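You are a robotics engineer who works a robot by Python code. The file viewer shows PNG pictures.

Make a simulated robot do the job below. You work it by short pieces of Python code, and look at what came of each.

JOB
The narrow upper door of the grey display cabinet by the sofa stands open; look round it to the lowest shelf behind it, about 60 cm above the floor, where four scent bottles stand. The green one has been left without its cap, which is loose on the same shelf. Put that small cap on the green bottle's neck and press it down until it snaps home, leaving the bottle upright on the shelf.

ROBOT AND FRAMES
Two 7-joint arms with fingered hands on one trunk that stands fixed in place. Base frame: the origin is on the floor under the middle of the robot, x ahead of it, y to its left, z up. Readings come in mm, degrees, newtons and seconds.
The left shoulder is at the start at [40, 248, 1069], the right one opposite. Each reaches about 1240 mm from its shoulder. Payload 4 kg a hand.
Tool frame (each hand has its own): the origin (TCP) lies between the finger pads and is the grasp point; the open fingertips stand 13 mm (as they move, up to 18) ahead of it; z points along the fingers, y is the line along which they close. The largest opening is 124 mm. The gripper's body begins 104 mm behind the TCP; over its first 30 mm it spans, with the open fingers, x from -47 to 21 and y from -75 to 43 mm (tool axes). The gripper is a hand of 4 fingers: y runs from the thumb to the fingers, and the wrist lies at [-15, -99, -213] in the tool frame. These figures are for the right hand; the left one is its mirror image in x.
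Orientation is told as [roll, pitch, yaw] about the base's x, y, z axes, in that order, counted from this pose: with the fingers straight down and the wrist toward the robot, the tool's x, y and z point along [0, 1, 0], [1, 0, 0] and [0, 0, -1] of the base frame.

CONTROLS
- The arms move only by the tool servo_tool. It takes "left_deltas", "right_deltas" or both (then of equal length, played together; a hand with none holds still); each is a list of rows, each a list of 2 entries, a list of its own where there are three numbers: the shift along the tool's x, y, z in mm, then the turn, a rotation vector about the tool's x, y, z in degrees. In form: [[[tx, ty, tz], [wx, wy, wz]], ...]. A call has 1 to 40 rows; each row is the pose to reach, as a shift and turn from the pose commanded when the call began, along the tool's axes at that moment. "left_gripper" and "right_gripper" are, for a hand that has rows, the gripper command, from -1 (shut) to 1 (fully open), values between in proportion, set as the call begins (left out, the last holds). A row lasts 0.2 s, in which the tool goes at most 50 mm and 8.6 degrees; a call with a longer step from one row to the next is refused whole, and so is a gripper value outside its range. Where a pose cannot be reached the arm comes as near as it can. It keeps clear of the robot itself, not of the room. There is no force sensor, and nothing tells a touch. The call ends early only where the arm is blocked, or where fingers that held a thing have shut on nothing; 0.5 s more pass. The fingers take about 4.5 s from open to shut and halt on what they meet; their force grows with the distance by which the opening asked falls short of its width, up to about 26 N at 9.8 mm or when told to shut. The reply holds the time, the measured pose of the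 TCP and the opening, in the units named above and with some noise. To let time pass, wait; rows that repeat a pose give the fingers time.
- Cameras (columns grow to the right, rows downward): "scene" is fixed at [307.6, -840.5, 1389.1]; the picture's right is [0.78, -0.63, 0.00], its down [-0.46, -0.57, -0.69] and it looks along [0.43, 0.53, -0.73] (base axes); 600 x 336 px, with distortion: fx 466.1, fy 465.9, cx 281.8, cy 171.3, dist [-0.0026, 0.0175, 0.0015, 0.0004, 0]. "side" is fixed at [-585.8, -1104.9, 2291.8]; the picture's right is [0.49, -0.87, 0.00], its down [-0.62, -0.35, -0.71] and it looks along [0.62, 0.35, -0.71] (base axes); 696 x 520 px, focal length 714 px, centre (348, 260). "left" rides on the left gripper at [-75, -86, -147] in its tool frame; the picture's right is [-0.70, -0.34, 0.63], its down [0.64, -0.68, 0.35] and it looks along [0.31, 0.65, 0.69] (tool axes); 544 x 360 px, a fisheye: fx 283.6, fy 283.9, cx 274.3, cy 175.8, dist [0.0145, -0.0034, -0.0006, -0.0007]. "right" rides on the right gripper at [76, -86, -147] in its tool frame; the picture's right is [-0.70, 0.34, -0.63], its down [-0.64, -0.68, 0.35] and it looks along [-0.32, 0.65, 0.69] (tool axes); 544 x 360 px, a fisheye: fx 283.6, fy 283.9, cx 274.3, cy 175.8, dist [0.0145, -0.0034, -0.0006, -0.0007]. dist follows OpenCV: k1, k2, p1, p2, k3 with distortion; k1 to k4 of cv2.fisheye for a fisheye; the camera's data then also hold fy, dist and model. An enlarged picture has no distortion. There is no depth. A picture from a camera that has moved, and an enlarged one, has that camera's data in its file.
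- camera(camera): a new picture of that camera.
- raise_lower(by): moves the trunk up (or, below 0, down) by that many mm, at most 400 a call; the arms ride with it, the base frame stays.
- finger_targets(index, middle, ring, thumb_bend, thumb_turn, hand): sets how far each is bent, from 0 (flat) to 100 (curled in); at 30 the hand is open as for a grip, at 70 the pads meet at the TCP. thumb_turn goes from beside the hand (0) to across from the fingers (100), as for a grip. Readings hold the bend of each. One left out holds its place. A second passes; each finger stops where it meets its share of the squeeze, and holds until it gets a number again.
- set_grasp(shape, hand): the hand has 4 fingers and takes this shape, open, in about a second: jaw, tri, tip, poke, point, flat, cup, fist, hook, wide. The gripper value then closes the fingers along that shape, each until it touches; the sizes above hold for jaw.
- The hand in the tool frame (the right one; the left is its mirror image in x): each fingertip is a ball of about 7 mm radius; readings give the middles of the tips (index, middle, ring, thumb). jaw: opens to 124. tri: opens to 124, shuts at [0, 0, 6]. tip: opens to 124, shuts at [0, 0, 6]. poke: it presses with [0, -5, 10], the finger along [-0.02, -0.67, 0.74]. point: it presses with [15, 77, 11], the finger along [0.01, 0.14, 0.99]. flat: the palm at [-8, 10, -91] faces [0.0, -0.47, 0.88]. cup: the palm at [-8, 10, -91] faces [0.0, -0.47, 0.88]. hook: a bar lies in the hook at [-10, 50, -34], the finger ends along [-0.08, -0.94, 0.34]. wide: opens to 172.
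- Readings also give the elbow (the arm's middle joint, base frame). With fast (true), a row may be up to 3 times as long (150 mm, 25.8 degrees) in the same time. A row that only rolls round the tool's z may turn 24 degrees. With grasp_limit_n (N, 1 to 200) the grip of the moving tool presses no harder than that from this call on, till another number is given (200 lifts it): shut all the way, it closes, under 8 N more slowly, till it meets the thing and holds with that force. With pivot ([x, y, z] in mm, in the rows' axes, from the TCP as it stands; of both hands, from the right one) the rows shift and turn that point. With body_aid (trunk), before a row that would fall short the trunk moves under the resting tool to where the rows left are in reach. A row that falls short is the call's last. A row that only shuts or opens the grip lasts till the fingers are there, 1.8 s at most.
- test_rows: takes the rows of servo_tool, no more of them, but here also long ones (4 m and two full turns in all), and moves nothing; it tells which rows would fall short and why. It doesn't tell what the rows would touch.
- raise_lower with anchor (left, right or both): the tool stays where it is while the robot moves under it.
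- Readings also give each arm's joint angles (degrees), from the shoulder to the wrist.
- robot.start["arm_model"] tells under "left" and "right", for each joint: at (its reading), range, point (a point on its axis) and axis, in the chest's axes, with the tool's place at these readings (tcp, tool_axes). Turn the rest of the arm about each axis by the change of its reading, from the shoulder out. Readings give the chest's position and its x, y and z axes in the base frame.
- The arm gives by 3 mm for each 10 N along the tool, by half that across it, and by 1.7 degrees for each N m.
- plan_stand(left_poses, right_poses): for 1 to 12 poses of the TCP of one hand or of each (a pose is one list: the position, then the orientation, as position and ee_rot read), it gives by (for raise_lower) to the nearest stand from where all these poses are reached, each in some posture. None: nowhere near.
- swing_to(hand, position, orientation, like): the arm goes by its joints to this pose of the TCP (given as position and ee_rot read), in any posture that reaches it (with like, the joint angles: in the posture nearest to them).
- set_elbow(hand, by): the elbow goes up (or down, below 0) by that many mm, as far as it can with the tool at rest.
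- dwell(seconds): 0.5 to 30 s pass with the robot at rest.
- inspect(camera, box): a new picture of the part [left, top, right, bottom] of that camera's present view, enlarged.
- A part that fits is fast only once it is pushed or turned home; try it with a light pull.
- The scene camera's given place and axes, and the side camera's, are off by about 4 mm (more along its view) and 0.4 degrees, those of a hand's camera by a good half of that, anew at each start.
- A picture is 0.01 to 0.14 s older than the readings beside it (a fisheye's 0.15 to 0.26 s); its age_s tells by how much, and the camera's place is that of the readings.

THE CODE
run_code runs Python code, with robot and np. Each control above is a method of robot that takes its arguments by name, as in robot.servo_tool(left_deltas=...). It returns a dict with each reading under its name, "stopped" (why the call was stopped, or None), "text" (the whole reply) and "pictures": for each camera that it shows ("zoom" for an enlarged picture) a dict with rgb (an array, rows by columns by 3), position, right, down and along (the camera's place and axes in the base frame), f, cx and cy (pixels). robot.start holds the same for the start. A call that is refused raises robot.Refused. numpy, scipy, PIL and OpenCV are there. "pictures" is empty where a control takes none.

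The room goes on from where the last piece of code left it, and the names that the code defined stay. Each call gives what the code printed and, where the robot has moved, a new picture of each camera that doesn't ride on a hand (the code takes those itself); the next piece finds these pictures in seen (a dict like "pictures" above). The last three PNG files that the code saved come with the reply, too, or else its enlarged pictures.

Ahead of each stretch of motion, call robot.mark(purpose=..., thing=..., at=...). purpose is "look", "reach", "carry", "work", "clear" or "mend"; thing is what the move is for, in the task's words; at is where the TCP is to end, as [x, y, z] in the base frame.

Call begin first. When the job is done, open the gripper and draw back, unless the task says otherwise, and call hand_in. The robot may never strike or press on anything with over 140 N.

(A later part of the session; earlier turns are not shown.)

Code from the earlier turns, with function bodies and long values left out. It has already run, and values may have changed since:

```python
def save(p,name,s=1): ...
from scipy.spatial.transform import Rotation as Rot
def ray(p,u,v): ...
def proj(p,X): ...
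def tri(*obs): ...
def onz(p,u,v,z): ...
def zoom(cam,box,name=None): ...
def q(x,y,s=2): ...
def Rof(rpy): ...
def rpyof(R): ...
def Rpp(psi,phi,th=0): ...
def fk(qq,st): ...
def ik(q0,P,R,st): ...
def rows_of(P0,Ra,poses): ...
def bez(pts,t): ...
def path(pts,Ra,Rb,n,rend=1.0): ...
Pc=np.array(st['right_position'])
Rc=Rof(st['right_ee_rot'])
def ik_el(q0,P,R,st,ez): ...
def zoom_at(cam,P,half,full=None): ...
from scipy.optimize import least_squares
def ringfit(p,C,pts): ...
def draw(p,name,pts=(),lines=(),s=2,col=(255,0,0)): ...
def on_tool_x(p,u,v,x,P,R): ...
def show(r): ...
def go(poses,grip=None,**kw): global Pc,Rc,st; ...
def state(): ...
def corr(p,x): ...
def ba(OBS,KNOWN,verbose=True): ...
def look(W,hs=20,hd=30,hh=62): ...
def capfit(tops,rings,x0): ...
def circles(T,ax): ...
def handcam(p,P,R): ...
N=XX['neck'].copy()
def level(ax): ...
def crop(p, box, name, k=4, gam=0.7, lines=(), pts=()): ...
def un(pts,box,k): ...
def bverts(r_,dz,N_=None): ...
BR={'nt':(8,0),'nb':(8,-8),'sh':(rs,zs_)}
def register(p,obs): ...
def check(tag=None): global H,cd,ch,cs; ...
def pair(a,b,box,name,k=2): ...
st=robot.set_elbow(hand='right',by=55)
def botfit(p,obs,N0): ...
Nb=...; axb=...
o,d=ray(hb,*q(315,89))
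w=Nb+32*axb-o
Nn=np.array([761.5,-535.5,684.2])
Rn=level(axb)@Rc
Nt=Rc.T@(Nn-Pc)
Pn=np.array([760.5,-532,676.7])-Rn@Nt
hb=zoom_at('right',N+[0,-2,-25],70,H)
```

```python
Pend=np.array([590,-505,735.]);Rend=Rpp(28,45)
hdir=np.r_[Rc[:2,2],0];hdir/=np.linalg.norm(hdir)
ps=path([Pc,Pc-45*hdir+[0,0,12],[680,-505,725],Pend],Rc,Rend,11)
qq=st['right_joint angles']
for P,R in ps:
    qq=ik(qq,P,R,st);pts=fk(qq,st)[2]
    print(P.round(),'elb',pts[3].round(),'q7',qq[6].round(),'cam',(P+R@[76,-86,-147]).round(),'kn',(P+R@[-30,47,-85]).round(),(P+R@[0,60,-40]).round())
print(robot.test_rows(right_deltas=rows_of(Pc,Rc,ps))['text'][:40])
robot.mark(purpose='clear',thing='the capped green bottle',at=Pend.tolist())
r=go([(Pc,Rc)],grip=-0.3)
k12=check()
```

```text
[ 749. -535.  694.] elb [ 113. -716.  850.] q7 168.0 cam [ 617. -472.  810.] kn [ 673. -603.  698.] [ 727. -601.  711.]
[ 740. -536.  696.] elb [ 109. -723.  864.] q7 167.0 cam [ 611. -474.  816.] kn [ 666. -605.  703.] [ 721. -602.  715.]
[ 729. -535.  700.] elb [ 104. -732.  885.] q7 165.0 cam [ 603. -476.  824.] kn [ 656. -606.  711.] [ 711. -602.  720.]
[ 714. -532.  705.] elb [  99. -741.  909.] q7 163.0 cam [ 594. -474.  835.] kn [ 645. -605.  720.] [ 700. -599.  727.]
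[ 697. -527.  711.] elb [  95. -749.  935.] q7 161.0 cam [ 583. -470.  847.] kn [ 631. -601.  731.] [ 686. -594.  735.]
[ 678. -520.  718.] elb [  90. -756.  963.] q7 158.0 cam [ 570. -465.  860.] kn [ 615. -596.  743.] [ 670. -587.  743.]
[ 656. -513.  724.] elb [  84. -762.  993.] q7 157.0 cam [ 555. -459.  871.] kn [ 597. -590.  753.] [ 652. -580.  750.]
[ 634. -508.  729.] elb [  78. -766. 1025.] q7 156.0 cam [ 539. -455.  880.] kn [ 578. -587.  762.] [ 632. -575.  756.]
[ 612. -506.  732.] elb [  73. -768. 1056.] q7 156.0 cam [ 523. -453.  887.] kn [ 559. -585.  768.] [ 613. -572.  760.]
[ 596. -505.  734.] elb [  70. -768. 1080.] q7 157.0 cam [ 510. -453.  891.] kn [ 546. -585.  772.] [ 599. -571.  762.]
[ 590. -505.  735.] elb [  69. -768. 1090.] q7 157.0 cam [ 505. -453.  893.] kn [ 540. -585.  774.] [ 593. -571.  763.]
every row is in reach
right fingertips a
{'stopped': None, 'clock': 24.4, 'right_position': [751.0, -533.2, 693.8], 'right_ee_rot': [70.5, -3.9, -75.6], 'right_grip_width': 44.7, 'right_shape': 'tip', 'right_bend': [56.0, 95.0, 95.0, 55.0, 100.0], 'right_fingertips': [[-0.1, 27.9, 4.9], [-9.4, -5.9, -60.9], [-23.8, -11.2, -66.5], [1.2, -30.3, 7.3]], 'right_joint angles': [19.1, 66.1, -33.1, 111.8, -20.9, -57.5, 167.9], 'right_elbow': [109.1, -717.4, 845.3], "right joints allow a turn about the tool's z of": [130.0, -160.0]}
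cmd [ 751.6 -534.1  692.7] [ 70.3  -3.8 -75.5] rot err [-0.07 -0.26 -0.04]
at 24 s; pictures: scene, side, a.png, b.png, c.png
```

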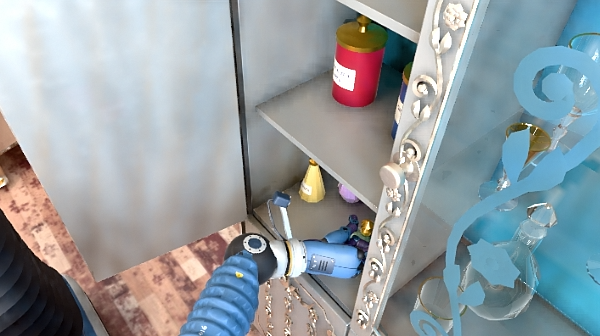

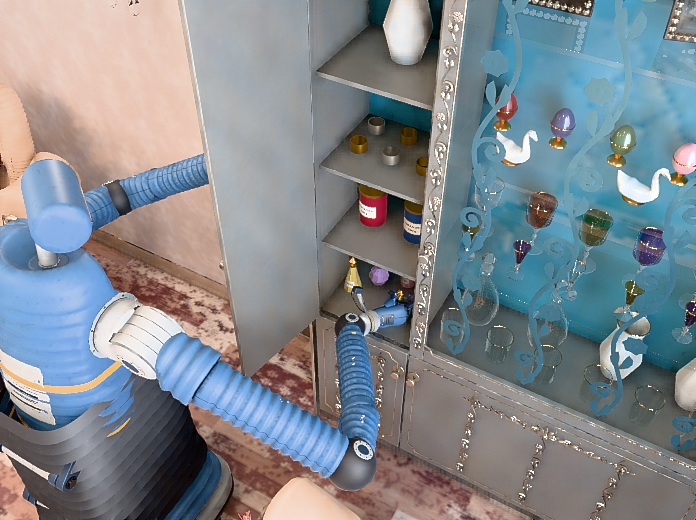

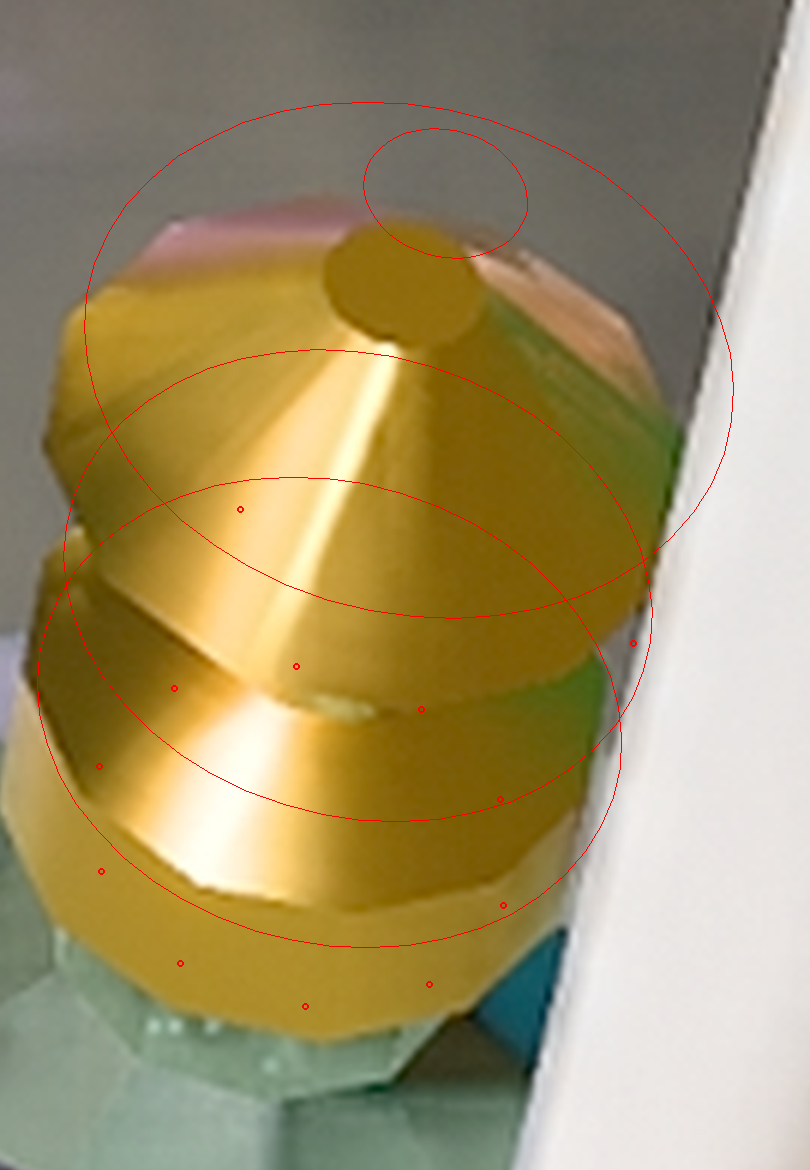

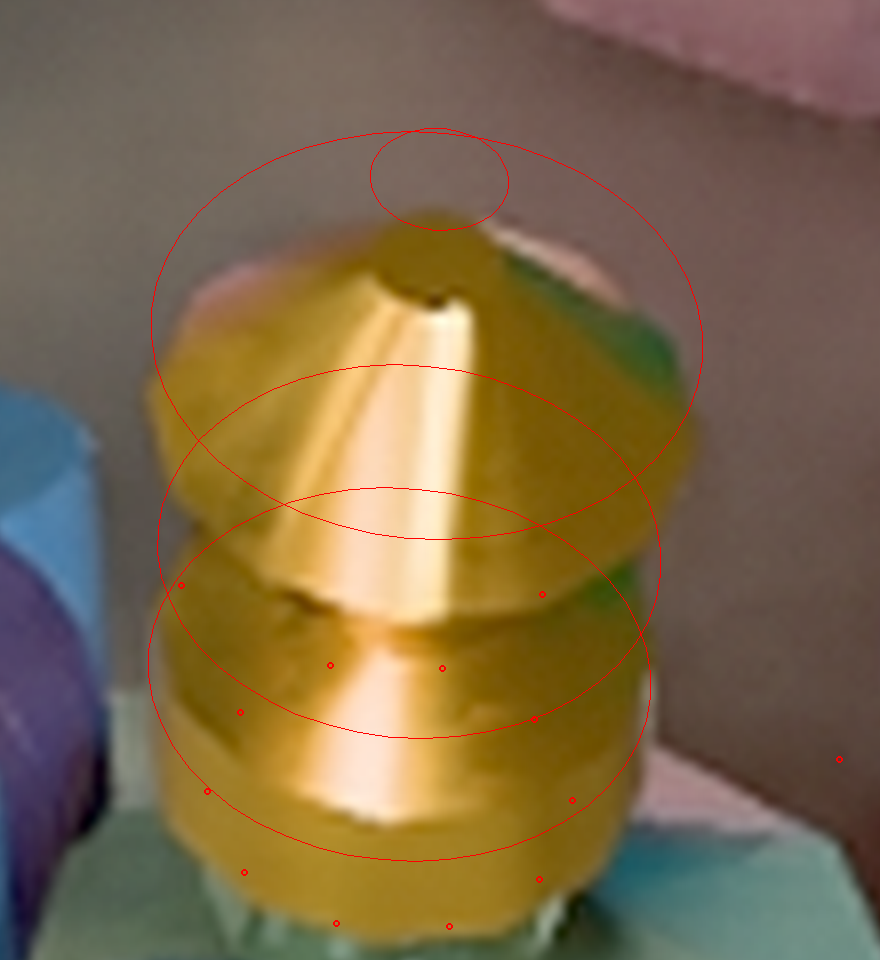

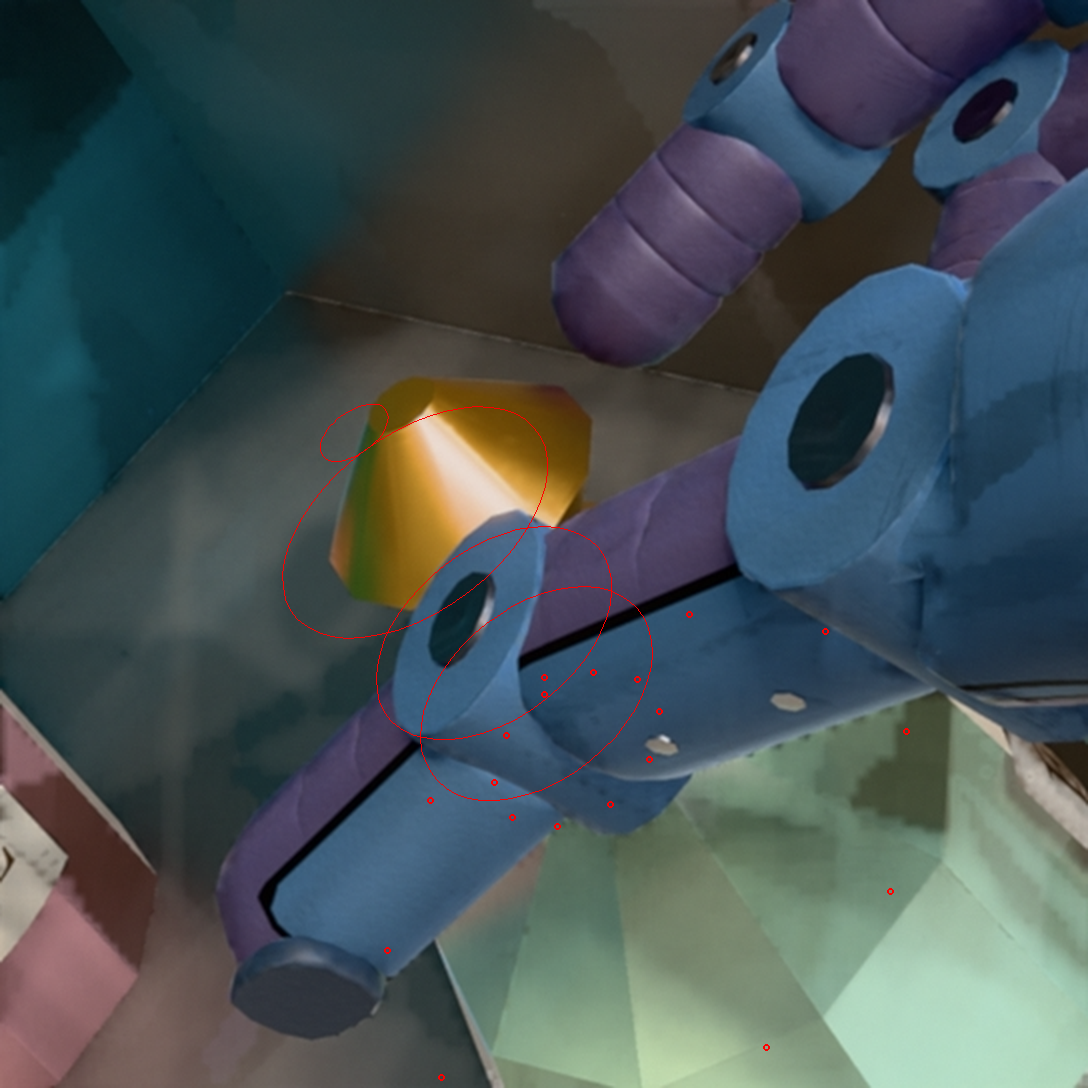

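```python
Pend=np.array([585,-490,735.]);Rend=Rpp(22,47)
ps=path([Pc,Pc+[-50,-2,12],[680,-500,725],Pend],Rc,Rend,11)
print([int((P+R@[-30,47,-85])[1]) for P,R in ps])
t=robot.test_rows(right_deltas=rows_of(Pc,Rc,ps))['text'];print(t[:30])
if t.startswith('every'):
    robot.mark(purpose='clear',thing='the capped green bottle',at=Pend.tolist())
    r=go(ps)
    H=robot.camera(camera='right')['pictures']['right'];save(H,'a.png',2)
    hb=zoom_at('right',N+[-3,-1,-15],50,H);save(hb,'c.png',2)
    save(zoom('side',[320,240,440,340]),'b.png',1.5)
```

```text
[-602, -602, -601, -597, -591, -584, -577, -571, -567, -565, -564]
every row is in reach
right fi
{'stopped': None, 'clock': 27.1, 'right_position': [585.1, -489.3, 736.1], 'right_ee_rot': [47.1, 0.3, -68.1], 'right_grip_width': 44.6, 'right_shape': 'tip', 'right_bend': [56.0, 94.0, 95.0, 55.0, 100.0], 'right_fingertips': [[-0.1, 27.9, 4.9], [-9.0, -4.9, -60.4], [-23.8, -11.2, -66.5], [1.0, -31.8, 6.3]], 'right_joint angles': [-5.4, 92.0, -15.9, 135.2, 6.3, -64.6, 161.7], 'right_elbow': [81.3, -767.5, 1068.8], "right joints allow a turn about the tool's z of": [80.0, -240.0]}
cmd [ 585. -490.  735.] [ 47.   0. -68.] rot err [ 0.32  0.02 -0.1 ]
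at 27 s; pictures: scene, side, a.png, c.png, b.png
```

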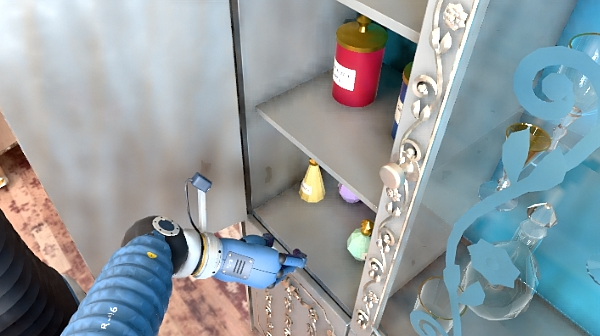

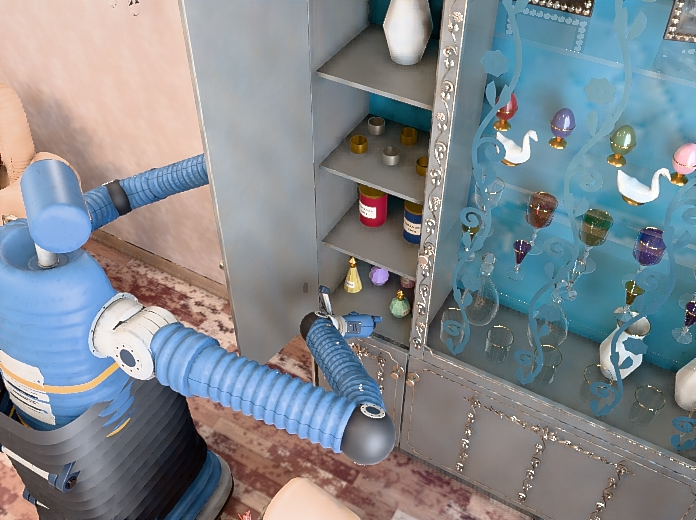

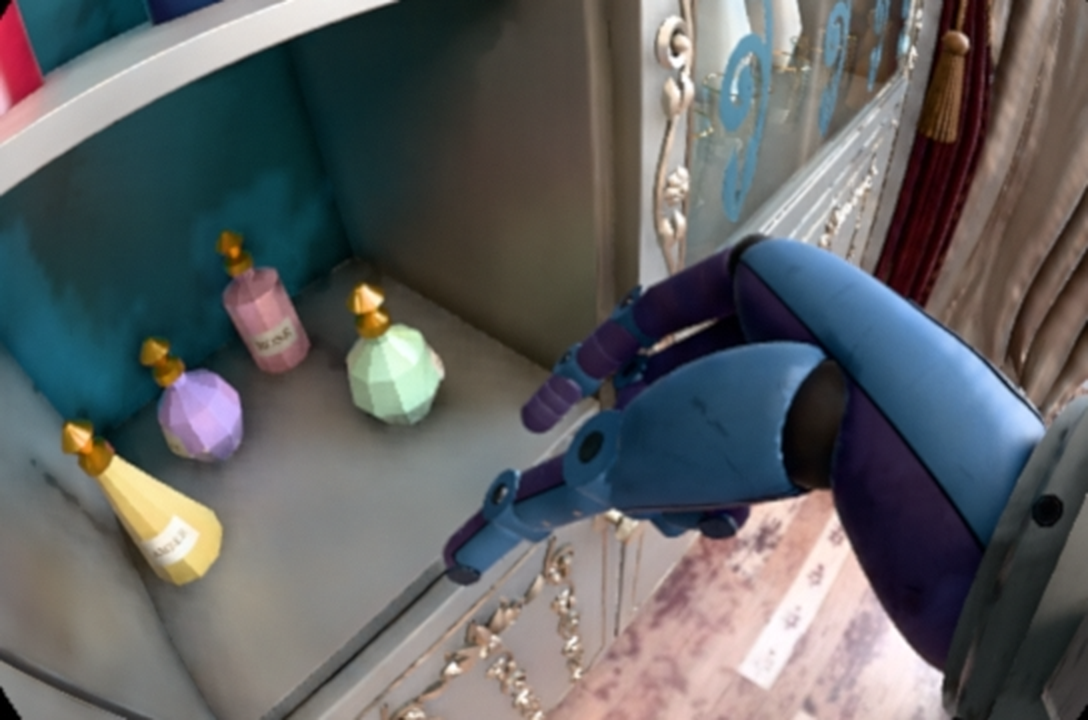

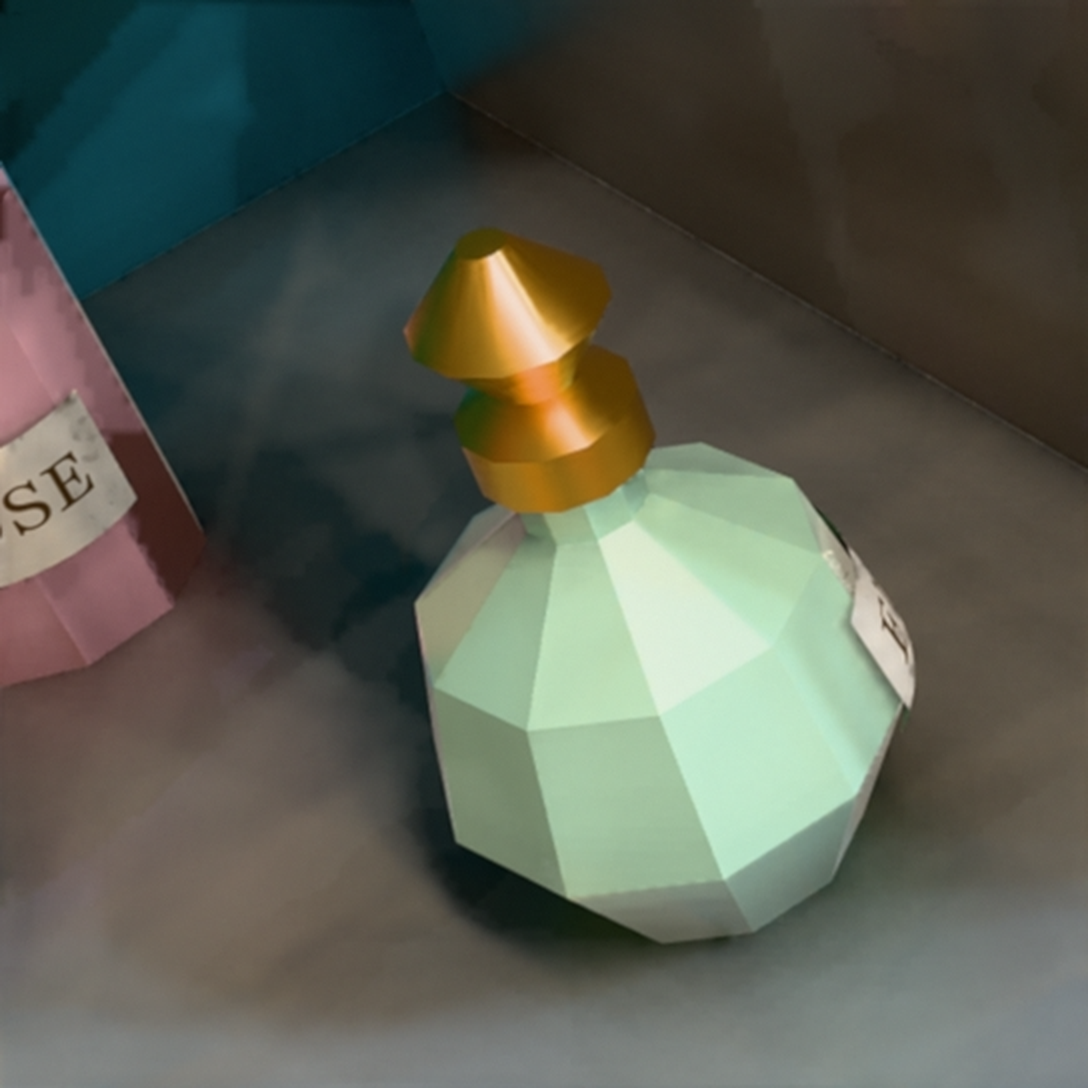

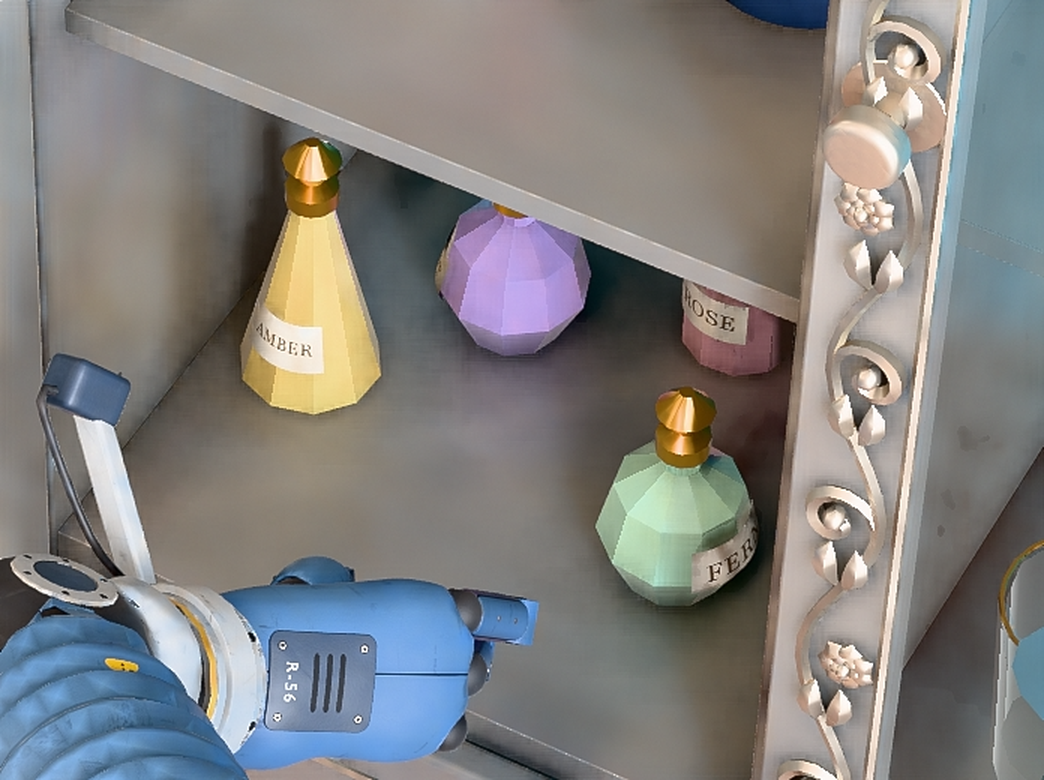

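```python
Nb,axb=botfit(hb,{'nb':[(524,530),(556,544),(598,540),(634,518)],'sh':[(414,604),(437,687),(529,730),(660,715),(775,645),(819,553),(791,477),(700,442)],'be':[(455,841),(569,898),(722,878),(858,795)]},N+[-4,-2,0])
T,ax=capfit([(hb,481,243,.15)],[(hb,'dia',[(403,333),(414,360),(450,378),(503,379),(555,363),(594,334),(611,296),(601,265)],.15),(hb,'sb',[(484,495),(519,512),(565,512),(611,495),(644,466),(655,432)],.15)],Nb+[0,0,32])
o,d=ray(hb,*q(481,243));w=Nb+32*axb-o;print('cap top off seat',(w-d*(w@d)).round(2),'bottle moved',(Nb-N).round(1))
```

```text
neck [ 756.3 -534.   676.2] lean [-0.3  0.1] turn 1.4 maxres 2.0
top [ 755.45 -533.77  708.68] tilt xy deg [-1.1  0.2] sd [1.06 0.43 0.85] [0.4 0.3] bottom [ 756.07 -533.88  676.69] maxres 1.7
cap top off seat [-0.05  0.05 -0.1 ] bottle moved [-3.8 -3.6 -0.5]
at 27 s; pictures: none, as the robot has not moved
```

Request:
hand_in()

```text
Handed in.
```

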